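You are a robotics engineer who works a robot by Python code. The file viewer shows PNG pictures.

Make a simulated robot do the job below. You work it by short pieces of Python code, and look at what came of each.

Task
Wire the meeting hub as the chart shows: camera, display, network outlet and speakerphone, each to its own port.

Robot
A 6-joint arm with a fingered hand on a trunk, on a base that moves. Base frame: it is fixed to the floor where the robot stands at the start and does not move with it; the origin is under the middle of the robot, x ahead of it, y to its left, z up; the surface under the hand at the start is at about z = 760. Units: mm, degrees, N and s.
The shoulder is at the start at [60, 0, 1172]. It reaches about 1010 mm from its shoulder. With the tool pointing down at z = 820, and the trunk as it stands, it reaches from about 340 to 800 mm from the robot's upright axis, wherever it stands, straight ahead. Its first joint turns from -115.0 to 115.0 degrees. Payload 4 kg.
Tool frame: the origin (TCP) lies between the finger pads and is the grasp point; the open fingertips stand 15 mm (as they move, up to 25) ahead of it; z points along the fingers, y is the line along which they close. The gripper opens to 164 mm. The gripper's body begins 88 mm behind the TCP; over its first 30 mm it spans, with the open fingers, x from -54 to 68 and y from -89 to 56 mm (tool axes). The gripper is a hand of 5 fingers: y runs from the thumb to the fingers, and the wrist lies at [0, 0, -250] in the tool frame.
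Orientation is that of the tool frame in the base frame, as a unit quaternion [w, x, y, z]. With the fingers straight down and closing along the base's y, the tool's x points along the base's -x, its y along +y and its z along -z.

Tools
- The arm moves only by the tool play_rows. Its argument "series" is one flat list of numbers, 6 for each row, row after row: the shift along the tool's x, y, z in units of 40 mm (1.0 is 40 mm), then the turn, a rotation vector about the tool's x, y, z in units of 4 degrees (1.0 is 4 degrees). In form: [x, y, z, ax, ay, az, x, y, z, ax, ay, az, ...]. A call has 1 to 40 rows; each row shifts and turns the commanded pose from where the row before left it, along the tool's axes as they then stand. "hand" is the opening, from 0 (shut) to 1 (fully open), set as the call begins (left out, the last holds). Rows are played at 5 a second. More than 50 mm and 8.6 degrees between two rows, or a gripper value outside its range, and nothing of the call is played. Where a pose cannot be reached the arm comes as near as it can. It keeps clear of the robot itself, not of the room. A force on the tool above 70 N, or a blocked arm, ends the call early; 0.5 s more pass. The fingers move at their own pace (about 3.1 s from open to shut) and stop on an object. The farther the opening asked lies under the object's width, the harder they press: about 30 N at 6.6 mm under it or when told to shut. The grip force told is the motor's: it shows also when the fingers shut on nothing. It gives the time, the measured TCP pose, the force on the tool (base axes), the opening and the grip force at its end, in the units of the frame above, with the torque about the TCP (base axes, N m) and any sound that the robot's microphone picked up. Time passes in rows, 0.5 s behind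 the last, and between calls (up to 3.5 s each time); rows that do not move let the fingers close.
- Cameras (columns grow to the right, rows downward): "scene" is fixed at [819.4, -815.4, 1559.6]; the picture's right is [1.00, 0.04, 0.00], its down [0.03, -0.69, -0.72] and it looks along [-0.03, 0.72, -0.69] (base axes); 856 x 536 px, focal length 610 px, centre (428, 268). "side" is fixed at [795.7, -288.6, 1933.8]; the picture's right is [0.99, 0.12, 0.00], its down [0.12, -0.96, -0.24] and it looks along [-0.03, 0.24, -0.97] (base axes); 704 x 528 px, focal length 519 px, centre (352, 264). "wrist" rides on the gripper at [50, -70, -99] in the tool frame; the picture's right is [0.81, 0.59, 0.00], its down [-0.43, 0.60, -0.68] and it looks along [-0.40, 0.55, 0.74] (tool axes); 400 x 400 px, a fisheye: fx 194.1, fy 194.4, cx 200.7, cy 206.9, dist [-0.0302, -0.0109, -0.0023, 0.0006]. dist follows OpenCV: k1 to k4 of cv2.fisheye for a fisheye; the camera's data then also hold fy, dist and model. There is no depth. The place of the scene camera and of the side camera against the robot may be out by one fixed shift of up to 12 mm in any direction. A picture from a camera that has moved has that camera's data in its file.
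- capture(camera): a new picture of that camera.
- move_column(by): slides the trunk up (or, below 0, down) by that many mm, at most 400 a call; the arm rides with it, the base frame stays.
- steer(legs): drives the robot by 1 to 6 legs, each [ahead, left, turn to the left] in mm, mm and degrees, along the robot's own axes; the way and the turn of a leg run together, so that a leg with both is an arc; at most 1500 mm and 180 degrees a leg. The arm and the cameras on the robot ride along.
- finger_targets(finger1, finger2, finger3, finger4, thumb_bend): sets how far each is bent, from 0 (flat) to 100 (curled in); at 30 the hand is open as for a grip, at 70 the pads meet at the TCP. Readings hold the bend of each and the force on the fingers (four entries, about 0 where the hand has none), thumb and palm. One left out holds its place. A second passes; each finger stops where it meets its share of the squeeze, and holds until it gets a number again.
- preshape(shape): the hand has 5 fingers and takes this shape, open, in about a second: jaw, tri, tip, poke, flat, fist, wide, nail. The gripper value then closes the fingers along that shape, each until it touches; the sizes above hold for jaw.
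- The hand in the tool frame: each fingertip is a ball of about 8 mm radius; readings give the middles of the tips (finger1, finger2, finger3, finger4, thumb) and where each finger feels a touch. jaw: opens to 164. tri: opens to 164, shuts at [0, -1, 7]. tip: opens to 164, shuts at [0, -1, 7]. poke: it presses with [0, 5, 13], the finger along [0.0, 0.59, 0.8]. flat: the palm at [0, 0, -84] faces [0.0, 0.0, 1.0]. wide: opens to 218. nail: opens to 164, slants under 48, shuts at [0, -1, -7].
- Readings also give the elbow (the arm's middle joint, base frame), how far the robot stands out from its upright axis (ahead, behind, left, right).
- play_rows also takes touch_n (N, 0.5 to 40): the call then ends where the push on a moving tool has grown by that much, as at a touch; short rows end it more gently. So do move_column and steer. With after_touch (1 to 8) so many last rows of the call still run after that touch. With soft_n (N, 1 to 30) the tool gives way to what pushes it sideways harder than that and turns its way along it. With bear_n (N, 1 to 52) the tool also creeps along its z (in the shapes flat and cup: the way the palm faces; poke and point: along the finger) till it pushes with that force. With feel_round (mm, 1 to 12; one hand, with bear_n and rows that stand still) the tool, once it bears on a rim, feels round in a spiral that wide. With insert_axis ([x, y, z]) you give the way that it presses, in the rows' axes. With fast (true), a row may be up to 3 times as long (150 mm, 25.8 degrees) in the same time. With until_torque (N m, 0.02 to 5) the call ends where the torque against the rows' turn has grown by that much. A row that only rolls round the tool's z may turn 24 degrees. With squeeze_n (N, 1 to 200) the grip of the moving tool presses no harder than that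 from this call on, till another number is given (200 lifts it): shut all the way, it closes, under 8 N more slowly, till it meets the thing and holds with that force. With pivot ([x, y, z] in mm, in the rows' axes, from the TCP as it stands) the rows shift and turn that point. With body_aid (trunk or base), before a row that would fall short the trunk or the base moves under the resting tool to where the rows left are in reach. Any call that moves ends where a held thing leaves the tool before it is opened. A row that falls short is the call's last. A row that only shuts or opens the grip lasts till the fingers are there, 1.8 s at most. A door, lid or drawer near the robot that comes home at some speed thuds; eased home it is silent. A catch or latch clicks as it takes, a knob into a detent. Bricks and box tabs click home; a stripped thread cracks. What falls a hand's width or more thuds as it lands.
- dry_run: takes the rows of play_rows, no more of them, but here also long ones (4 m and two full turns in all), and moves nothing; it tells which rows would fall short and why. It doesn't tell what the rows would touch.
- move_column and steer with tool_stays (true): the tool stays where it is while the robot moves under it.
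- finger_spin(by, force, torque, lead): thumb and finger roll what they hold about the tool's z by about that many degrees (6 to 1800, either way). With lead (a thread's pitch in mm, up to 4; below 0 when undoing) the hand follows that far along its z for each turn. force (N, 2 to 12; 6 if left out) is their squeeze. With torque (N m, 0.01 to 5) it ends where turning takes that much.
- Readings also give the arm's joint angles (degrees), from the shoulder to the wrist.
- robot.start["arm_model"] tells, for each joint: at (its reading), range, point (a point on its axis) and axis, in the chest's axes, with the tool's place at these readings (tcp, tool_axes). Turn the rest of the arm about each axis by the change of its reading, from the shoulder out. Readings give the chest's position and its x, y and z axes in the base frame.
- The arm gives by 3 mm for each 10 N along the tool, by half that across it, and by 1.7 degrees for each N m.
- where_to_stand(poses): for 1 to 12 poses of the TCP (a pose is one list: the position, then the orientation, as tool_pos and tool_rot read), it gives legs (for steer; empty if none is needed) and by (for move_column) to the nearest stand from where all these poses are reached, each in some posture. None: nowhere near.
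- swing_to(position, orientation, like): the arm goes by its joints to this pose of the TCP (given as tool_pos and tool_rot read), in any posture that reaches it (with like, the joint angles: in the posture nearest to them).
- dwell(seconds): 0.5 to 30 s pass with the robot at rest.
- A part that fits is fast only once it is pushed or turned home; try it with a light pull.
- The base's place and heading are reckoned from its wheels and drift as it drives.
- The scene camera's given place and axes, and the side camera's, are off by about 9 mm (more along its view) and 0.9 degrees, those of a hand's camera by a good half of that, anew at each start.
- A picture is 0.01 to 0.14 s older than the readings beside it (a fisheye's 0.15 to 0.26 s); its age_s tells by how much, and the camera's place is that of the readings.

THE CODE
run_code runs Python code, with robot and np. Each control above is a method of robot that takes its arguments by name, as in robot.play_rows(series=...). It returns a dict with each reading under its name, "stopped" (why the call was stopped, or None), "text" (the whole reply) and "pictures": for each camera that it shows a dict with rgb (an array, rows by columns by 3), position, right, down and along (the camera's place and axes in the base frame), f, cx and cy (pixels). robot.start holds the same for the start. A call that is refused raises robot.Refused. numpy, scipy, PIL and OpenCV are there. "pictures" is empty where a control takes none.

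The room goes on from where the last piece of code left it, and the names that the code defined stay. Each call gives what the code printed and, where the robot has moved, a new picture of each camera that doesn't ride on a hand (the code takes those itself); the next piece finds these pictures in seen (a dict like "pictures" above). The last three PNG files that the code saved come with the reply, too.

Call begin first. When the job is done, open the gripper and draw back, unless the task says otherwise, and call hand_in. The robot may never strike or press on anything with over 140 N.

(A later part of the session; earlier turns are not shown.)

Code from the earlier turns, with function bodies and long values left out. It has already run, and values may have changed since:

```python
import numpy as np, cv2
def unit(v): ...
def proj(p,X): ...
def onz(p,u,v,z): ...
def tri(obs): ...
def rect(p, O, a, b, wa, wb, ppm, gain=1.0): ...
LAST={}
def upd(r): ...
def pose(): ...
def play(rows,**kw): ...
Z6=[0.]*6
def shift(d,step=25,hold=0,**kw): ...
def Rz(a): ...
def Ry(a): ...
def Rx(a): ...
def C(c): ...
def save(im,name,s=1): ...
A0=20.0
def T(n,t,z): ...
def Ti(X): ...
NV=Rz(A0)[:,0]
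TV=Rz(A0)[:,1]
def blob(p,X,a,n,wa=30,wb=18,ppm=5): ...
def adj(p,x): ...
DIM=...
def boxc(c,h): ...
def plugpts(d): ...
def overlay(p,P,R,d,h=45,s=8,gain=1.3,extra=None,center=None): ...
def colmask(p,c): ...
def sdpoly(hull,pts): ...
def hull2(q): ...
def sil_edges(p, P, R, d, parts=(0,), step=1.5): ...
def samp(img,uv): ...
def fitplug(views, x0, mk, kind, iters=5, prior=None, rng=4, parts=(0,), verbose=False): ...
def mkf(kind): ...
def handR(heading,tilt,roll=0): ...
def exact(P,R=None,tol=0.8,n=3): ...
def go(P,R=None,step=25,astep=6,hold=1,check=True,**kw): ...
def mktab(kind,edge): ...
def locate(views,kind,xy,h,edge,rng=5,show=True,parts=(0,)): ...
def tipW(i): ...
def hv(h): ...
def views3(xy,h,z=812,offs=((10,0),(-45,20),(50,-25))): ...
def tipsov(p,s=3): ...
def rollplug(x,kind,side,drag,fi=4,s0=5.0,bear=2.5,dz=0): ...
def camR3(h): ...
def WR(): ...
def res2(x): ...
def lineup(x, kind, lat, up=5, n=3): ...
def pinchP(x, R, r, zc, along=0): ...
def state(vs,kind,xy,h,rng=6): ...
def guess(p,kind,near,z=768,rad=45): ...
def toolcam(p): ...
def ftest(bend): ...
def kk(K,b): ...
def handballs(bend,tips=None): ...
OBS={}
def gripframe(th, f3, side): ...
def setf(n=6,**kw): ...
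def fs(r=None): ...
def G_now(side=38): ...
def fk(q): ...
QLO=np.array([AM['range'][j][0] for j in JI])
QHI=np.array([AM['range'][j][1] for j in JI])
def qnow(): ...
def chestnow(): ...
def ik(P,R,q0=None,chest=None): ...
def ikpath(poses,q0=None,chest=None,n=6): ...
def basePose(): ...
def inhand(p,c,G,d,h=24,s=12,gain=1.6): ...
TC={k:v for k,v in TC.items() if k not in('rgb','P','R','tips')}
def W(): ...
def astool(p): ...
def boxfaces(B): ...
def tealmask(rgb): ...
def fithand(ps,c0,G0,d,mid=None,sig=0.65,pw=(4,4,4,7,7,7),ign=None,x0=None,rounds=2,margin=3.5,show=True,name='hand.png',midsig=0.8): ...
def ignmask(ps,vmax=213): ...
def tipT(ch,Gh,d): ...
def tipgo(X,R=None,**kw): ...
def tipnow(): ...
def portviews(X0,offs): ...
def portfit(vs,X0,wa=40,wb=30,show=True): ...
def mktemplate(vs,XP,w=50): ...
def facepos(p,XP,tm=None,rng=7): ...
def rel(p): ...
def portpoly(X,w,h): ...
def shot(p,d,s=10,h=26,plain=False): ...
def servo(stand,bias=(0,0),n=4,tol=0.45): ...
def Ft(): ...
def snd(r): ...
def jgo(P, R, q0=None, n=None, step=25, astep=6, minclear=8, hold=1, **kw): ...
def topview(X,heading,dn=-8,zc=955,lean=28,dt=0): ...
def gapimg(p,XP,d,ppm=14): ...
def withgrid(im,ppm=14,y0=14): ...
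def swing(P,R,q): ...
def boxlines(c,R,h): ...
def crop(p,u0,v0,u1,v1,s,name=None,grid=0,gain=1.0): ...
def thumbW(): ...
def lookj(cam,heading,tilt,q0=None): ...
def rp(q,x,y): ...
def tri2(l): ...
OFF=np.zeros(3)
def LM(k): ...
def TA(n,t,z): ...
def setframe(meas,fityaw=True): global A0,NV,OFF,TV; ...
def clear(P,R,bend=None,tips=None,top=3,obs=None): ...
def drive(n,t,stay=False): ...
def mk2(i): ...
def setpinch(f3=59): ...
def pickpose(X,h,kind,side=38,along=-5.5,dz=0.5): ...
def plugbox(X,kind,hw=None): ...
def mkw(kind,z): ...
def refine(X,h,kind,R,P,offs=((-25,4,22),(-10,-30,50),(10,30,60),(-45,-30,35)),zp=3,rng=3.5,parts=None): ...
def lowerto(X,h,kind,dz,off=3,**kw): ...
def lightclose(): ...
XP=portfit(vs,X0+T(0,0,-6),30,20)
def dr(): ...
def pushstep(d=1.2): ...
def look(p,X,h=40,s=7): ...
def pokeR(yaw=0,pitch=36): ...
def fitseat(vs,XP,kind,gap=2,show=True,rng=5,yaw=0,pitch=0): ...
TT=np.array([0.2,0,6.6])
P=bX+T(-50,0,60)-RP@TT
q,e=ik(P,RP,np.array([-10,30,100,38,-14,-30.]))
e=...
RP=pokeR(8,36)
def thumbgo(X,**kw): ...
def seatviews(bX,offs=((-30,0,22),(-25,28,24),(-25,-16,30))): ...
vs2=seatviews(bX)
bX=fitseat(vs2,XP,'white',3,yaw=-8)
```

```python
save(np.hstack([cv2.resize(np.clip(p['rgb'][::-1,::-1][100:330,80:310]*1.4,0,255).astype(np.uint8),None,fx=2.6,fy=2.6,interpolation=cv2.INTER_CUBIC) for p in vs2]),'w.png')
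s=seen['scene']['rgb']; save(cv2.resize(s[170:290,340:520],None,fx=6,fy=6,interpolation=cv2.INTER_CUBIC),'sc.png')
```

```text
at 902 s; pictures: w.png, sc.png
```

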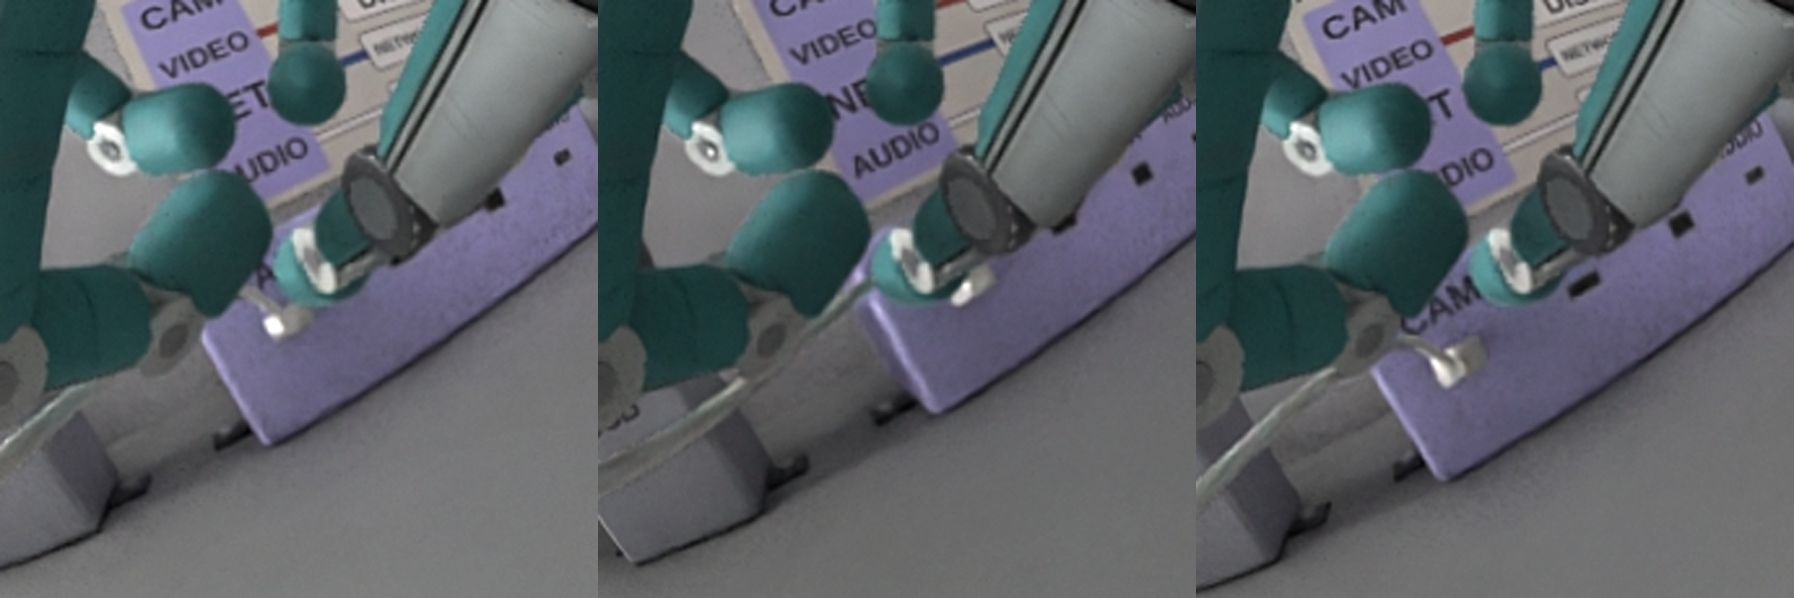

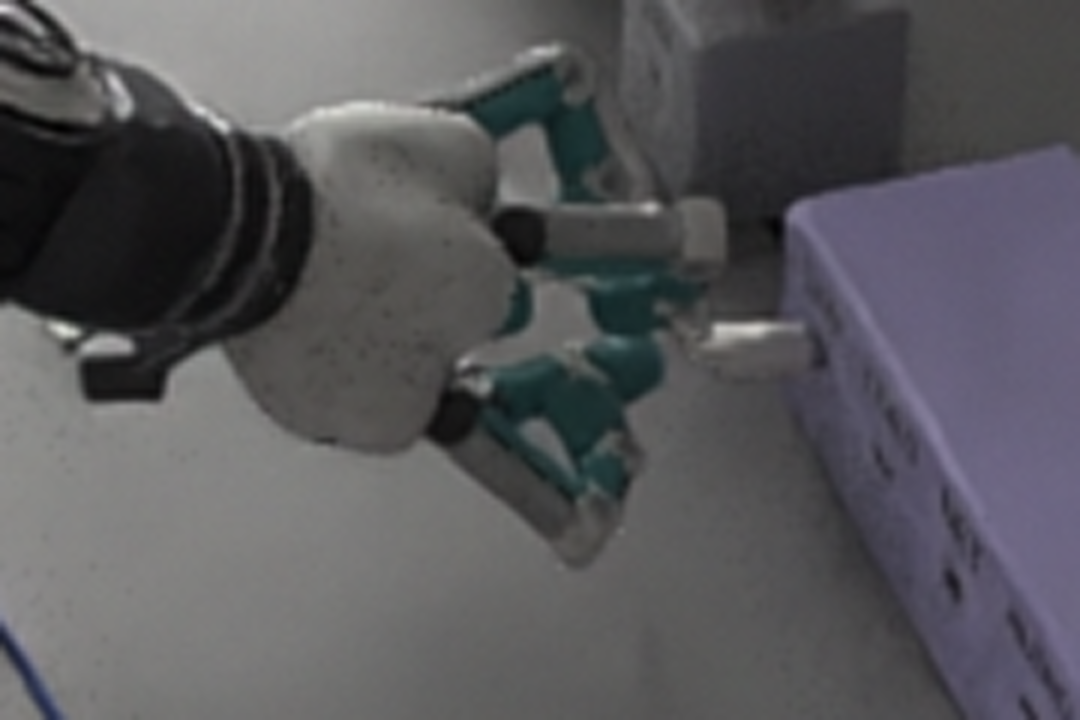

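```python
def thr(): 
    P,R=pose(); return Ti(P+R@np.array(LAST['fingertips'][4])-XP).round(1)
thumbgo(bX+T(-28,-3,0),step=8,hold=2,check=False)
exact(bX+T(-16,0.5,-1)-RP@TT,RP); p1=W(); print(thr(),Ft().round(1))
r=shift(NV*14,step=.8,touch_n=2.0,hold=2); print(r['stopped']); play([Z6]*3); p2=W(); print(thr(),Ft().round(1),LAST['finger forces'])
def flip(p,h=45,s=6,g=1.5,c=(200,190)): return cv2.resize(np.clip(p['rgb'][c[1]-h:c[1]+h,c[0]-h:c[0]+h][::-1,::-1]*g,0,255).astype(np.uint8),None,fx=s,fy=s,interpolation=cv2.INTER_CUBIC)
save(np.hstack([flip(p1),flip(p2)]),'w.png')
def scn(X,h=35,s=8,cam='scene',g=1.5):
    p=C(cam); u,v=proj(p,X).astype(int); return cv2.resize(np.clip(p['rgb'][v-h:v+h,u-h:u+h]*g,0,255).astype(np.uint8),None,fx=s,fy=s,interpolation=cv2.INTER_CUBIC)
save(np.hstack([scn(XP-NV*20),scn(XP-NV*20,cam='side')]),'sc.png')
```

```text
[-55.3   8.    3.8] [0.3 0.8 0.5]
stopped in row 12: the force on the tool changed by as much as was asked; the commanded pose now lies on the row's line, as far along as the tool got
[-47.5   8.2   4.9] [-1.2  0.1 -0.2] [0.1, 0.0, 0.0, 0.0, 0.8, 0.0]
at 910 s; pictures: scene, side, w.png, sc.png
```

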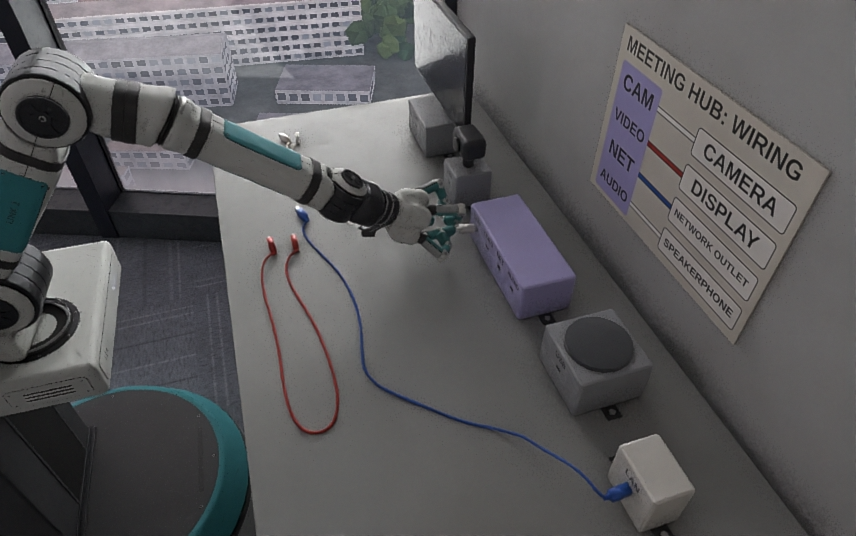

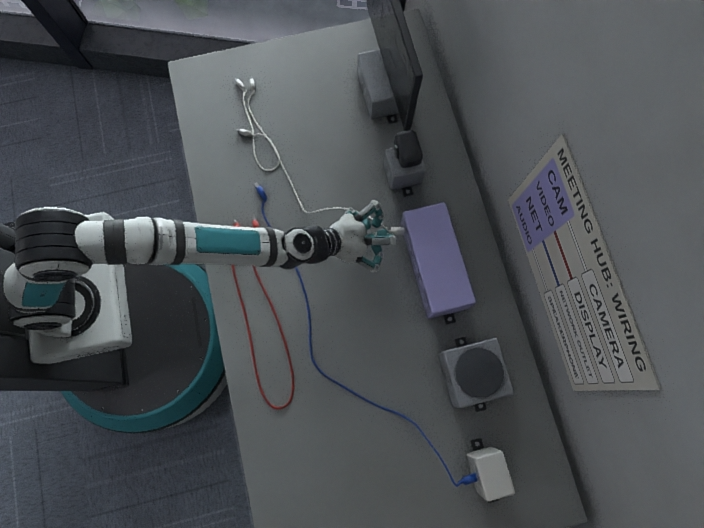

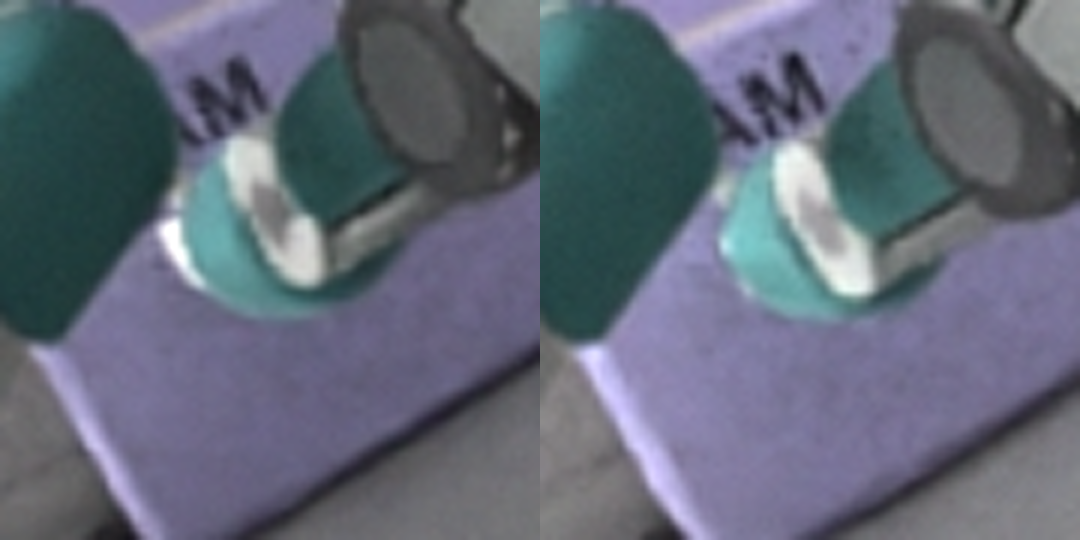

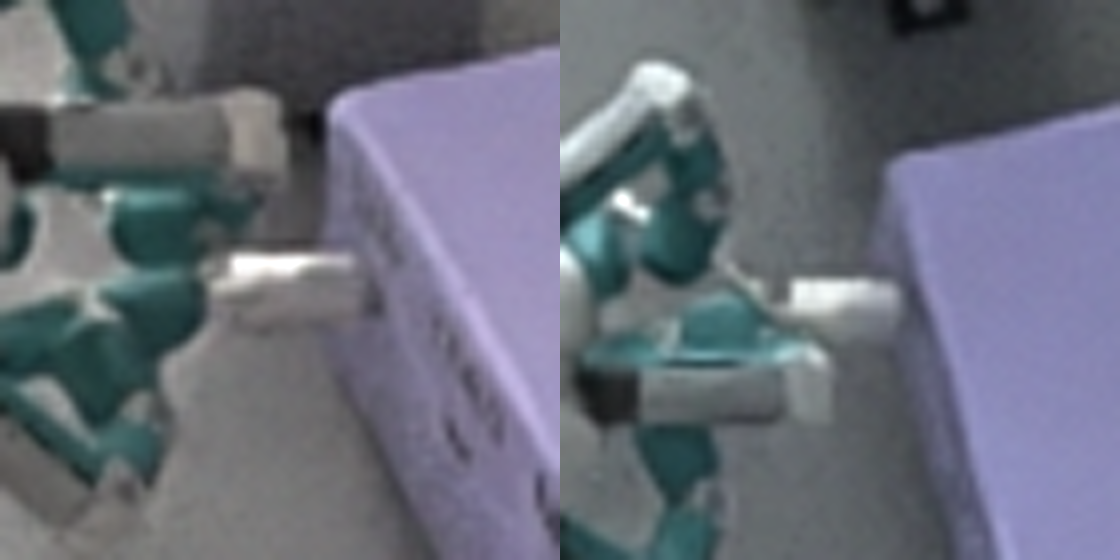

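```python
def poke(maxn=12,fmax=18,first=(1.8,0,0)):
    for i in range(maxn):
        t=thr(); lat=np.clip(-t[1:]*0.3,-1.5,1.5) if np.linalg.norm(t[1:])>2.5 else np.zeros(2)
        d=T(*first) if i==0 else T(1.2,*lat)
        r=shift(d,step=.7,hold=3); F=Ft(); print(thr(),F.round(1),r['finger forces'][4],snd(r),r['stopped'])
        if snd(r) or F[0]<-fmax or r['stopped']: break
        if i>1 and F[0]>-1.5: print('lost contact'); break
    return r
r=poke(maxn=9)
save(np.hstack([scn(XP-NV*20),scn(XP-NV*20,cam='side'),cv2.resize(flip(W()),(560,560))]),'sc.png')
```

```text
[-46.5   8.8   4. ] [-3.6  0.4 -0.2] 2.9 [] None
[-46.4   7.9   2.6] [-6.4  1.5  0.5] 4.5 [] None
[-46.8   7.5  -0. ] [-9.2  1.7  0.4] 7.8 [] None
[-44.9   4.2   2.4] [-9.6  1.2  0.2] 7.7 [] None
[-42.8   3.5   2.3] [-8.4  0.7  0.5] 6.3 ['heard: snap'] None
at 917 s; pictures: scene, side, sc.png
```

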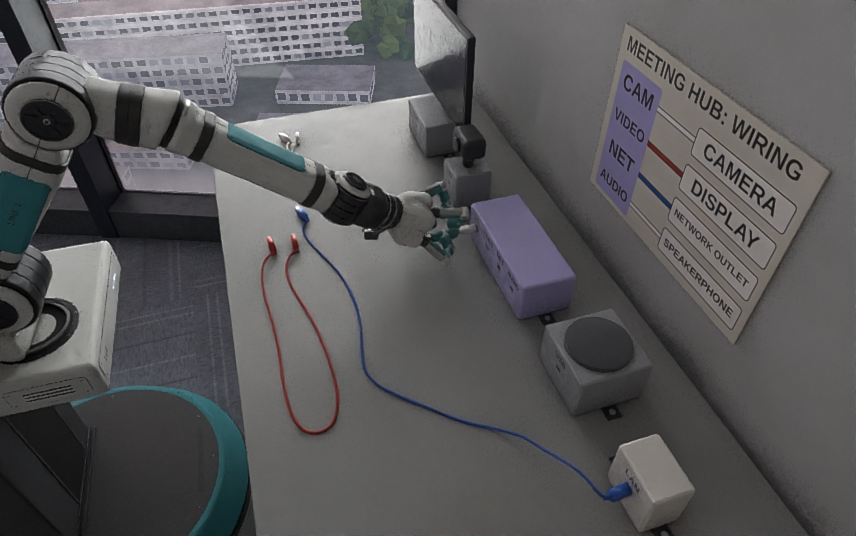

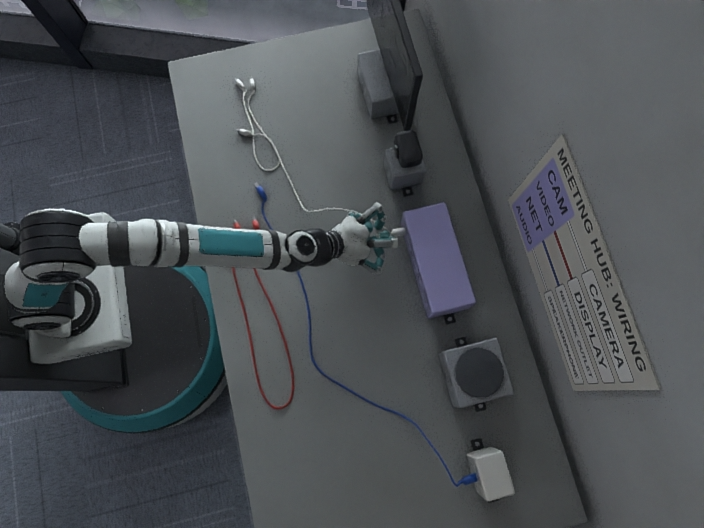

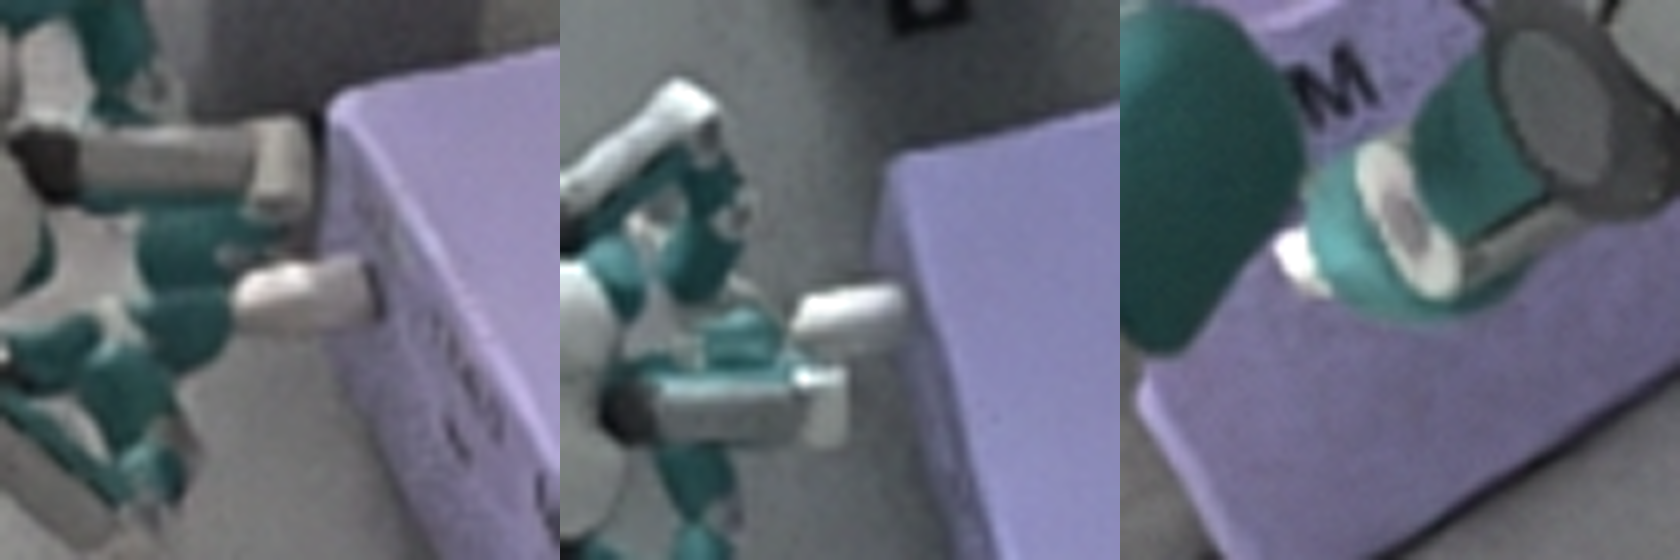

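```python
def confirm(fmax=13.5,n=4):
    for i in range(n):
        r=shift(NV*0.9,step=.5,hold=3); F=Ft(); print(thr(),F.round(1),snd(r))
        if F[0]<-fmax: break
    r=shift(T(-20,-3,0),step=3,hold=1); print(snd(r),r['stopped'])
confirm()
bX=XP+T(-37,0,0)
vs2=seatviews(bX,((-30,-10,24),(-25,-28,30),(-25,5,40)))
b=fitseat(vs2,XP,'white',0); print(Ti(b-XP))
save(np.hstack([scn(XP-NV*20),scn(XP-NV*20,cam='side')]),'sc.png')
```

```text
[-42.6   3.1  -0. ] [-9.2  0.7  0.2] []
[-42.3   3.4   1.2] [-9.9 -0.   0.7] []
[-41.3   3.1  -0.3] [-12.7  -0.5   1. ] []
[-41.4   3.5  -0.5] [-17.2  -1.1   0.8] []
[] None
n 58 med abs 0.43 rms 0.56
gap,t,z,yaw,pitch [ 0.68  0.79  1.58 -2.21  0.39]
[-37.65   2.25   1.84]
at 928 s; pictures: scene, side, fit.png, sc.png
```

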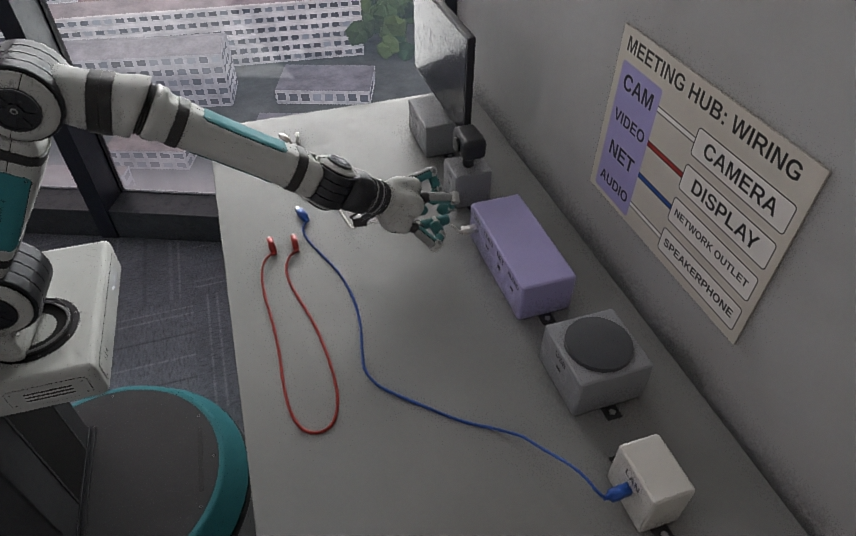

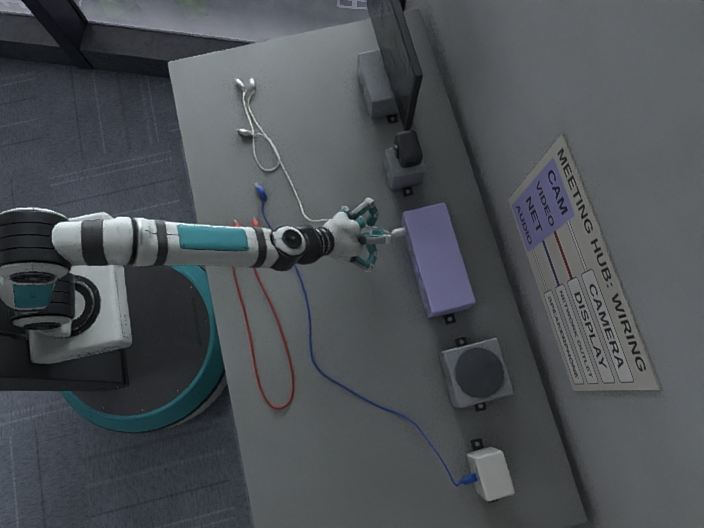

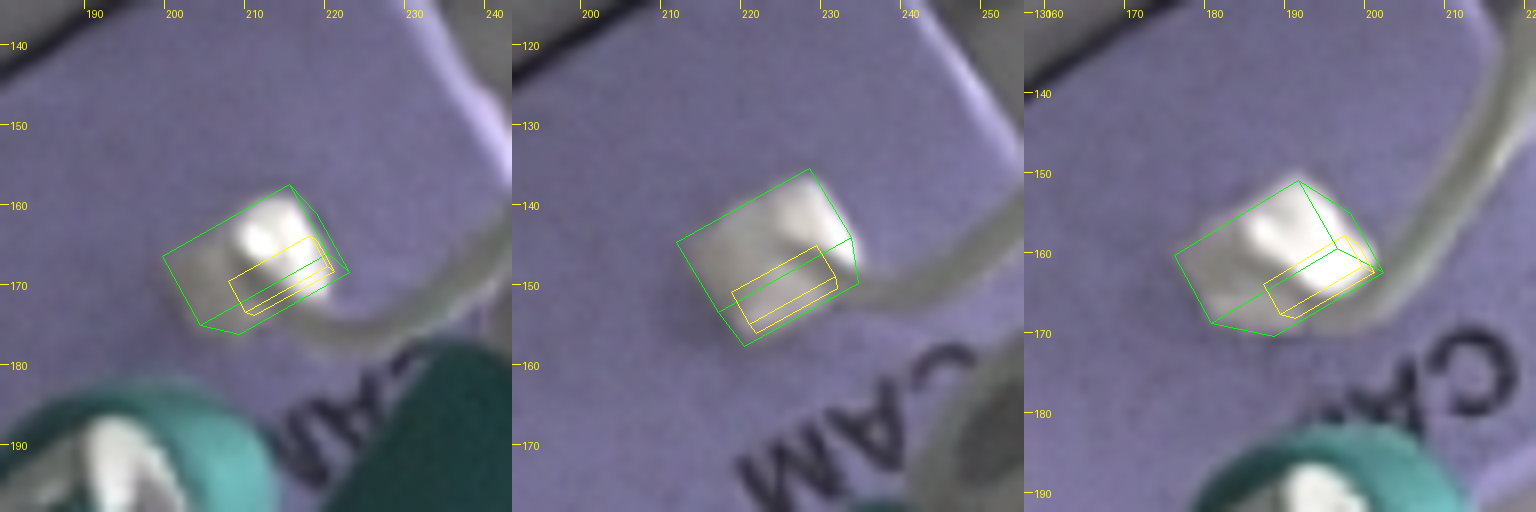

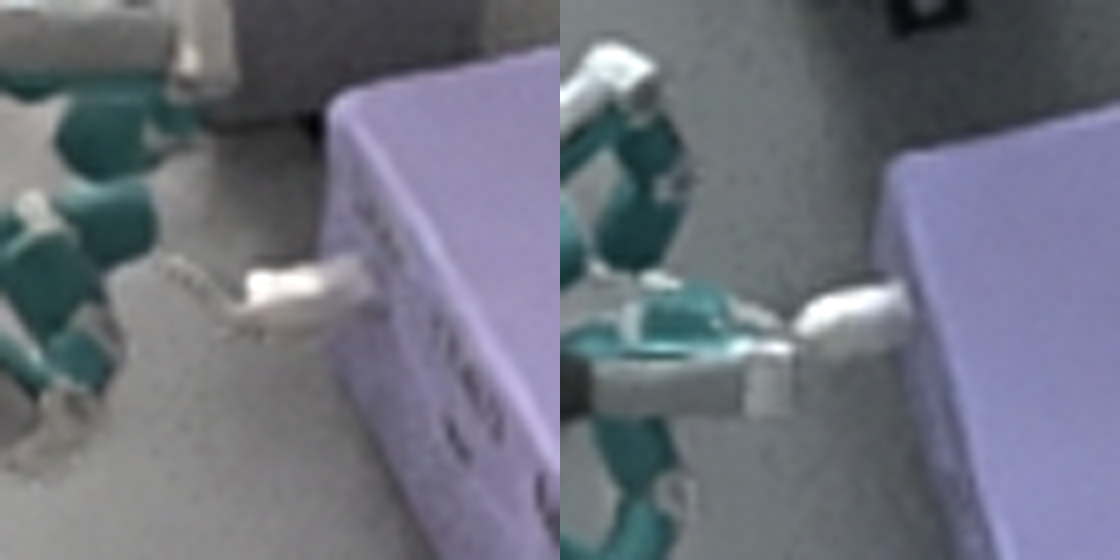

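```python
XPS={'CAM':XP.copy()}
OBS['CAMplug']=(812,853,-229,-209,795,815)
shift(T(-30,0,110),step=20)
p=C('side'); save(np.hstack([cv2.resize(p['rgb'][60:240,190:330],None,fx=5,fy=5,interpolation=cv2.INTER_CUBIC)]),'sd.png')
for uv in [(243,133),(238,83),(252,84),(260,189),(237,228),(256,226)]:
    print(uv,Ti(onz(p,*uv,769))-OFF)
```

```text
(243, 133) [536.16 125.53 769.  ]
(238, 83) [553.36 265.63 769.  ]
(252, 84) [587.06 253.58 769.  ]
(260, 189) [544.36 -30.14 769.  ]
(237, 228) [ 470.53 -112.1   769.  ]
(256, 226) [ 514.84 -118.91  769.  ]
at 930 s; pictures: scene, side, sd.png
```

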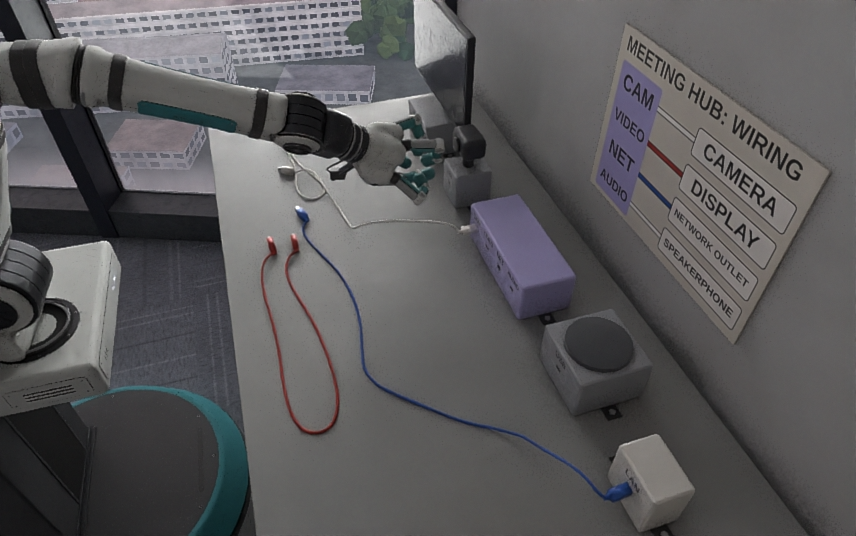

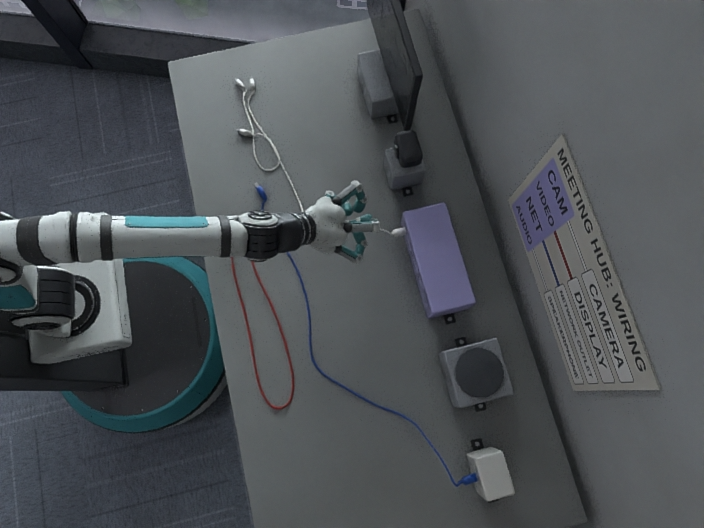

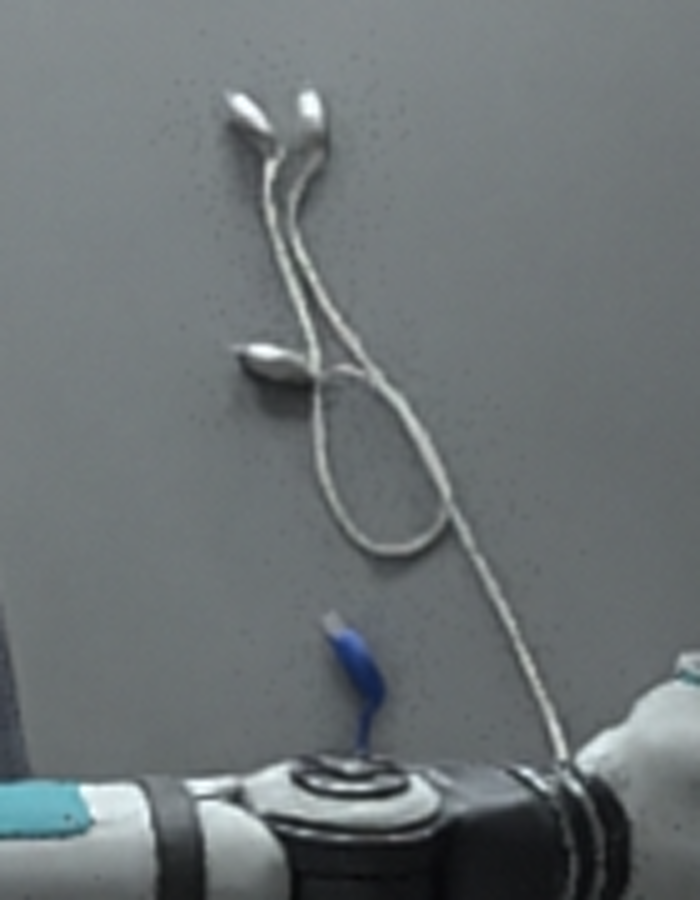

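```python
shift(T(-60,30,40),step=25)
r=upd(robot.preshape(shape='jaw')); play([Z6]*3,hand=1.0); print(LAST['bend'],LAST['fingertips'],qnow().round())
```

```text
[30.0, 30.0, 30.0, 30.0, 29.0] [[86.9, -28.2, 6.4], [53.0, 72.8, 7.0], [-53.6, 73.1, 6.7], [-84.5, -27.9, 5.5], [-0.3, -91.1, 5.7]] [  2.  -1. 108.  30.  21. -35.]
at 933 s; pictures: scene, side
```

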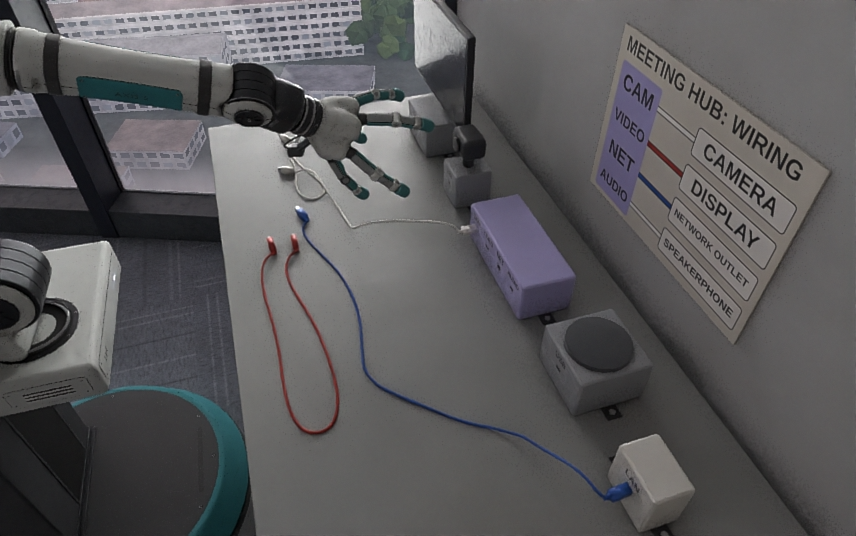

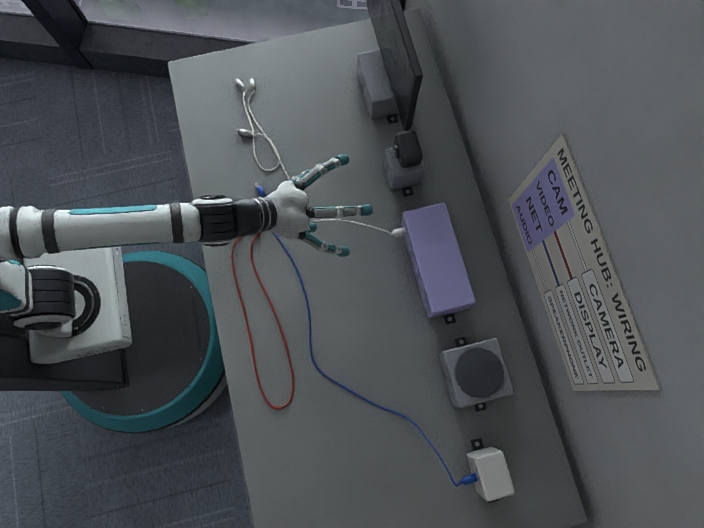

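```python
Xw=TA(552,125,765)
def viewat(X,h,zc=915,dist=None):
    R=camR3(h); al=R@TC['along']; d=(zc-X[2])/-al[2]; cam=np.array(X)-al*(d if dist is None else dist); cam[2]=zc
    return cam-R@TC['position'],R
for h in range(0,360,30):
    P,R=viewat(Xw,h,dist=120); 
    q,e=ik(P,R,np.array([-30,10,100,0,60,0.])); print(h,(Ti(P)-OFF).round(),q.round(),round(e,1),clear(P,R,top=1))
```

```text
0 [556. 125. 821.] [-34.  26.  84.  -0.  70.  18.] 0.0 [('table', 'f2tip', 45.0)]
30 [555. 127. 821.] [-34.  26.  84.  -0.  70. -12.] 0.0 [('table', 'f2tip', 45.0)]
60 [554. 128. 821.] [-34.  26.  84.  -0.  70. -42.] 0.0 [('table', 'f2tip', 45.0)]
90 [552. 129. 821.] [-35.  26.  84.  -0.  70. -72.] 0.0 [('table', 'f2tip', 45.0)]
120 [550. 128. 821.] [ -35.   26.   85.   -0.   70. -102.] 0.0 [('table', 'f2tip', 45.0)]
150 [549. 127. 821.] [ -35.   25.   85.   -0.   70. -132.] 0.0 [('table', 'f2tip', 45.0)]
180 [548. 125. 821.] [ -34.   25.   86.   -0.   70. -162.] 0.0 [('table', 'f2tip', 45.0)]
210 [549. 123. 821.] [-34.  25.  86.  -0.  70. 168.] 0.0 [('table', 'f2tip', 45.0)]
240 [550. 122. 821.] [-34.  25.  86.  -0.  70. 138.] 0.0 [('table', 'f2tip', 45.0)]
270 [552. 121. 821.] [-34.  25.  85.  -0.  70. 108.] 0.0 [('table', 'f2tip', 45.0)]
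300 [554. 122. 821.] [-34.  25.  85.  -0.  70.  78.] 0.0 [('table', 'f2tip', 45.0)]
330 [555. 123. 821.] [-34.  26.  84.  -0.  70.  48.] 0.0 [('table', 'f2tip', 45.0)]
at 933 s; pictures: none, as the robot has not moved
```

```python
vw=[]
P,R=viewat(Xw,30,dist=120); jgo(P+[0,0,70],R,np.array([-34,26,84,0,70,-12.]),astep=7)
for h in (10,90,165):
    P,R=viewat(Xw,h,zc=895,dist=135); jgo(P,R,hold=4,astep=8); vw.append(W())
save(np.hstack([cv2.resize(np.clip(p['rgb'][110:290,110:290]*1.2,0,255).astype(np.uint8),None,fx=3.5,fy=3.5,interpolation=cv2.INTER_CUBIC) for p in vw]),'w.png')
save(np.hstack([rect(p,Xw,-TV,-NV,160,160,4,1.2) for p in vw]),'r.png')
```

```text
at 947 s; pictures: scene, side, w.png, r.png
```

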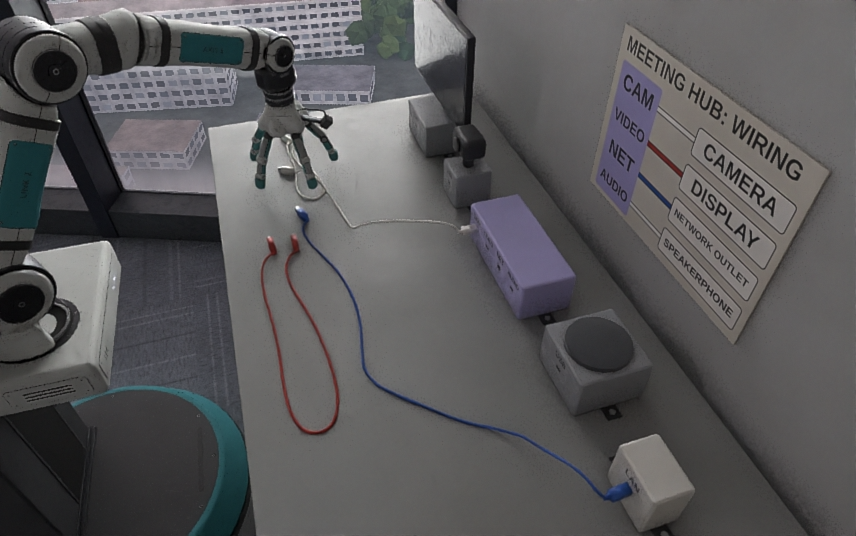

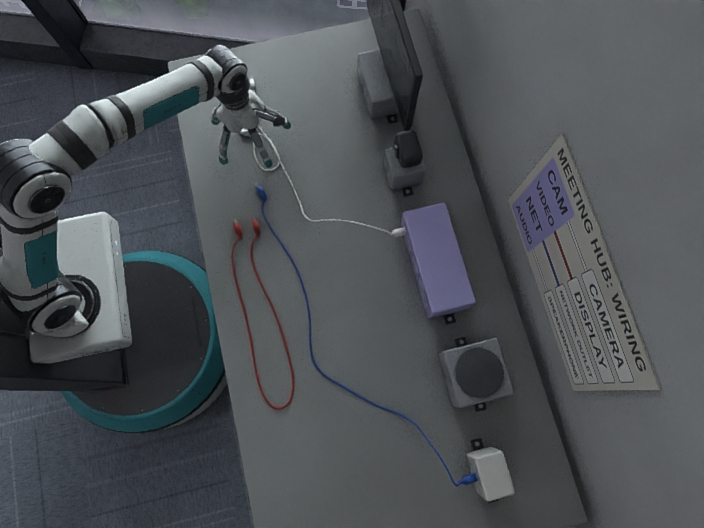

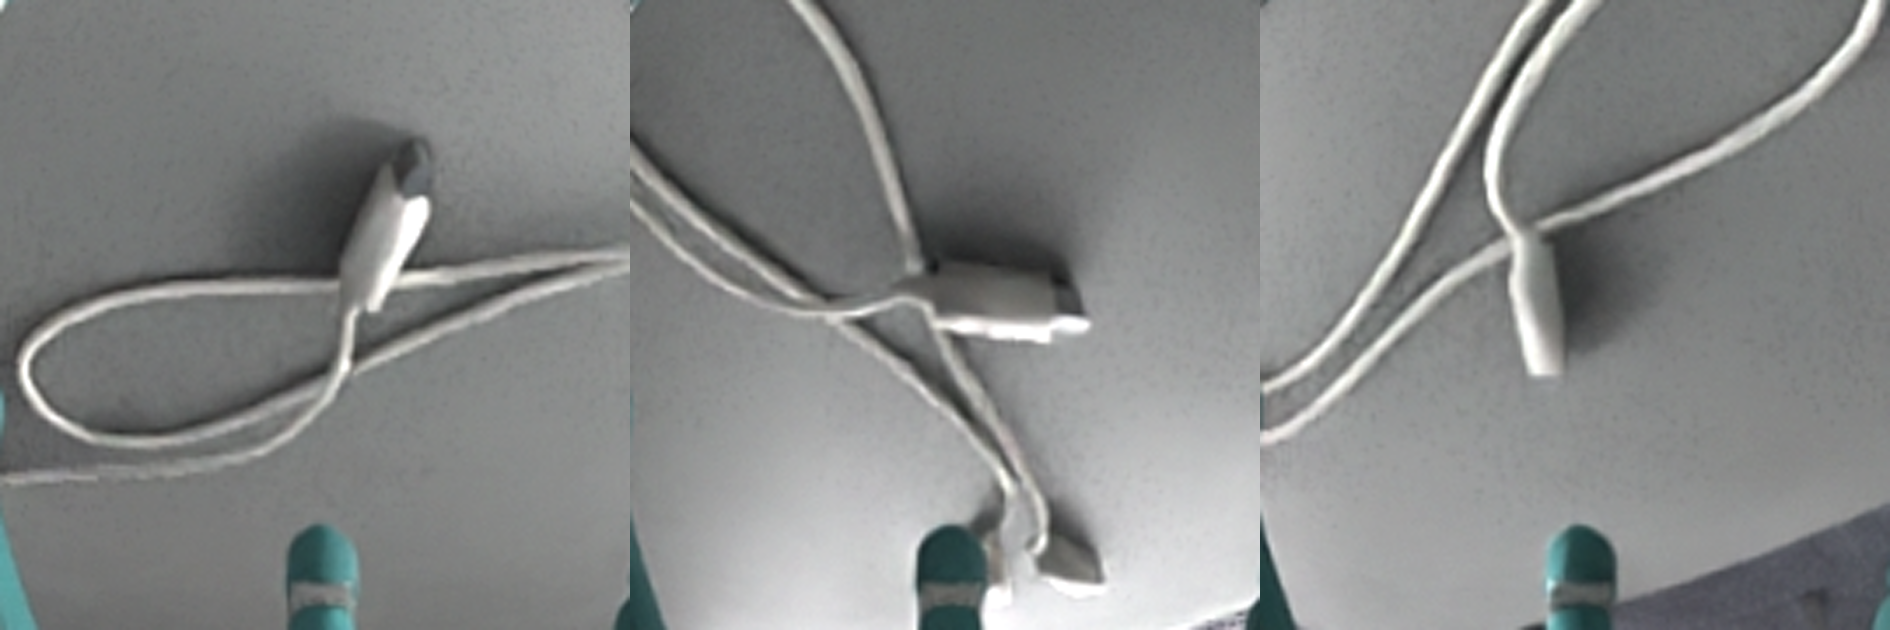

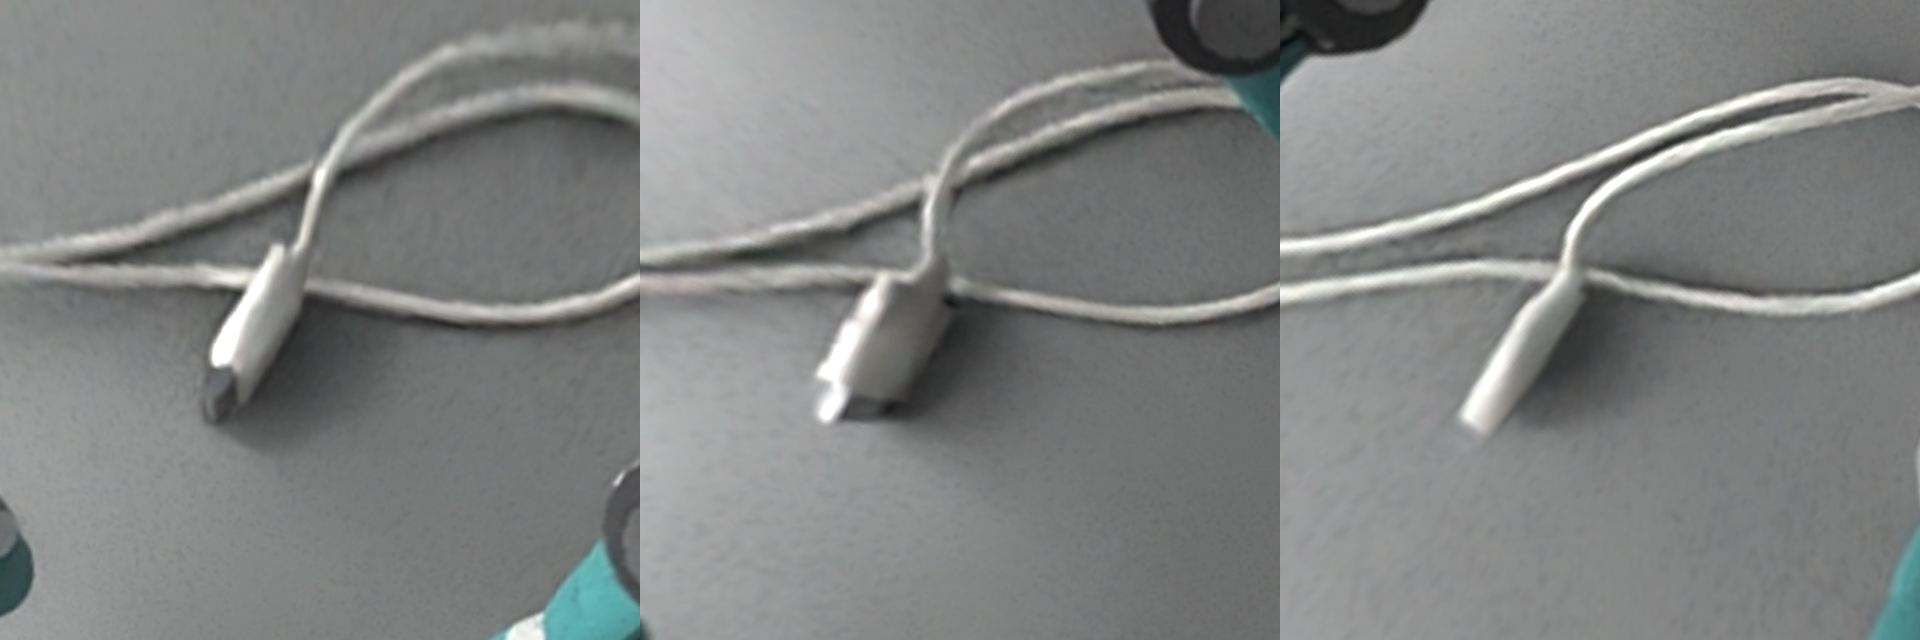

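```python
def mk6(kind):
    d=DIM[kind]
    def mk(x,p): return np.array(x[:3]),Rz(x[3])@Ry(x[4])@Rx(-90+x[5]),d
    return mk
# rough triangulation of nose and tail
def rc(i,u,v): # rect px -> ray pixel
    X=Xw+(-TV)*(u-320)/4+(-NV)*(v-320)/4; return (vw[i],*proj(vw[i],X))
nose,e=tri([rc(0,222,390),rc(1,850-640,403),rc(2,1470-1280,440)]); tail,e2=tri([rc(0,300,250),rc(1,932-640,258),rc(2,1570-1280,265)])
print(Ti(nose)-OFF,Ti(tail)-OFF,e,e2,np.linalg.norm(nose-tail))
ax=unit(nose-tail); h=np.degrees(np.arctan2(ax[1],ax[0])); pit=-np.degrees(np.arcsin(ax[2])); cen=tail+ax*23
x6=fitplug(vw,[*cen,h,pit,0],mk6('white'),'white',prior=[6,6,6,10,10,12],rng=4,iters=6,parts=(0,1),verbose=True); print(x6,Ti(x6[:3])-OFF)
save(np.hstack([overlay(q,*mk6('white')(x6,0),h=36,s=8,gain=1.2) for q in vw]),'fit.png')
```

```text
[530.09 149.1  772.93] [566.91 130.57 767.76] [array([-0.11,  0.06]), array([1.5 , 2.83]), array([ 1.34, -2.57])] [array([ 0.24, -0.31]), array([-0.25,  0.61]), array([ 0.65, -0.32])] 41.54948563578695
n 161 med abs 0.25 rms 0.55
[457.5  320.36 765.72 170.87  -0.18   1.01] [547.59 141.31 765.72]
at 947 s; pictures: fit.png
```

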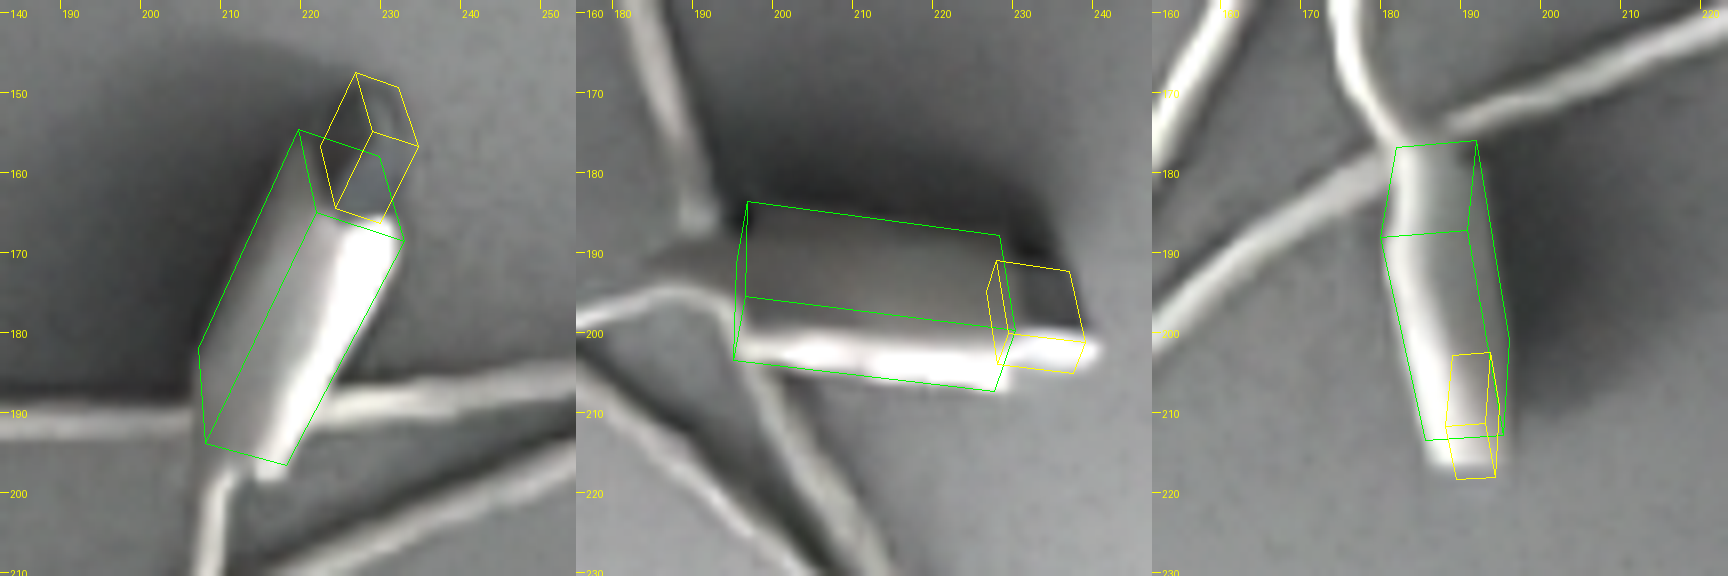

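```python
X=np.array([x6[0],x6[1],769.0]); h=x6[3]
bp=[4,90,59,100,72]
for side in (38,48,54,58,64):
    P,R=pickpose(X,h,'white',side=side,dz=1.3)
    sol=[]
    for s in ([-30,20,110,60,40,-30],[-30,20,110,-60,-40,60],[-30,20,110,90,60,-120],[-30,20,110,0,60,-120],[-30,20,110,-100,-60,60]):
        q,e=ik(P,R,np.array(s,float))
        if e<1 and not any(np.abs(q-a).max()<2 for a in sol): sol.append(q)
    hb=handballs(bp,None); Xh=np.array([b[0] for b in hb])@R.T+P; rr=np.array([b[1] for b in hb])
    tl=[X-hv(h)*s for s in (23,33,43)]
    dt=[min((round(np.linalg.norm(x-t)-r_,1),b[2]) for x,r_,b in zip(Xh,rr,hb) if not b[2] in('f3tip','f5tip')) for t in tl]
    print(side,[s.round().tolist() for s in sol],clear(P,R,bp,None,top=5),dt,'toolz',(Rz(A0).T@R[:,2]).round(2))
```

```text
38 [[-19.0, 36.0, 85.0, 39.0, 78.0, -85.0], [-19.0, 36.0, 85.0, -141.0, -78.0, 95.0]] [('table', 'f5tip', -1.0), ('table', 'f5mid', 1.5), ('table', 'f3tip', 3.7), ('table', 'f5prox', 8.2), ('table', 'f2tip', 13.2)] [(np.float64(19.7), 'f2tip'), (np.float64(18.2), 'f2tip'), (np.float64(18.0), 'f4mid')] toolz [-0.37  0.53 -0.76]
48 [[-17.0, 41.0, 80.0, 44.0, 86.0, -85.0], [-17.0, 41.0, 80.0, -136.0, -86.0, 95.0]] [('table', 'f5mid', -1.8), ('table', 'f5tip', -1.8), ('table', 'f5prox', 0.9), ('table', 'f3tip', 3.1), ('table', 'f2tip', 8.0)] [(np.float64(17.7), 'f2tip'), (np.float64(16.1), 'f2tip'), (np.float64(14.0), 'f4mid')] toolz [-0.48  0.6  -0.65]
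54 [[-16.0, 44.0, 78.0, 47.0, 90.0, -85.0], [-16.0, 44.0, 78.0, -132.0, -90.0, 96.0]] [('table', 'f5mid', -3.8), ('table', 'f5tip', -3.8), ('table', 'f5prox', -3.5), ('table', 'f3tip', 2.7), ('table', 'f4prox', 2.8)] [(np.float64(16.7), 'f2tip'), (np.float64(14.7), 'f2tip'), (np.float64(12.5), 'f4mid')] toolz [-0.53  0.63 -0.57]
58 [[-16.0, 47.0, 76.0, 50.0, 93.0, -84.0], [-16.0, 47.0, 76.0, -130.0, -93.0, 96.0]] [('table', 'f5prox', -6.4), ('table', 'f5mid', -6.4), ('table', 'f5tip', -5.1), ('table', 'f4prox', -1.1), ('table', 'f4mid', -1.1)] [(np.float64(16.2), 'f2tip'), (np.float64(13.8), 'f2tip'), (np.float64(11.3), 'f4mid')] toolz [-0.56  0.65 -0.51]
64 [[-15.0, 50.0, 74.0, 53.0, 98.0, -83.0], [-15.0, 50.0, 74.0, -127.0, -98.0, 97.0]] [('table', 'f5prox', -10.7), ('table', 'f5mid', -10.7), ('table', 'f5tip', -7.0), ('table', 'f4prox', -6.9), ('table', 'f4mid', -6.9)] [(np.float64(15.4), 'f2tip'), (np.float64(12.6), 'f2tip'), (np.float64(10.0), 'f4mid')] toolz [-0.61  0.67 -0.42]
at 947 s; pictures: none, as the robot has not moved
```

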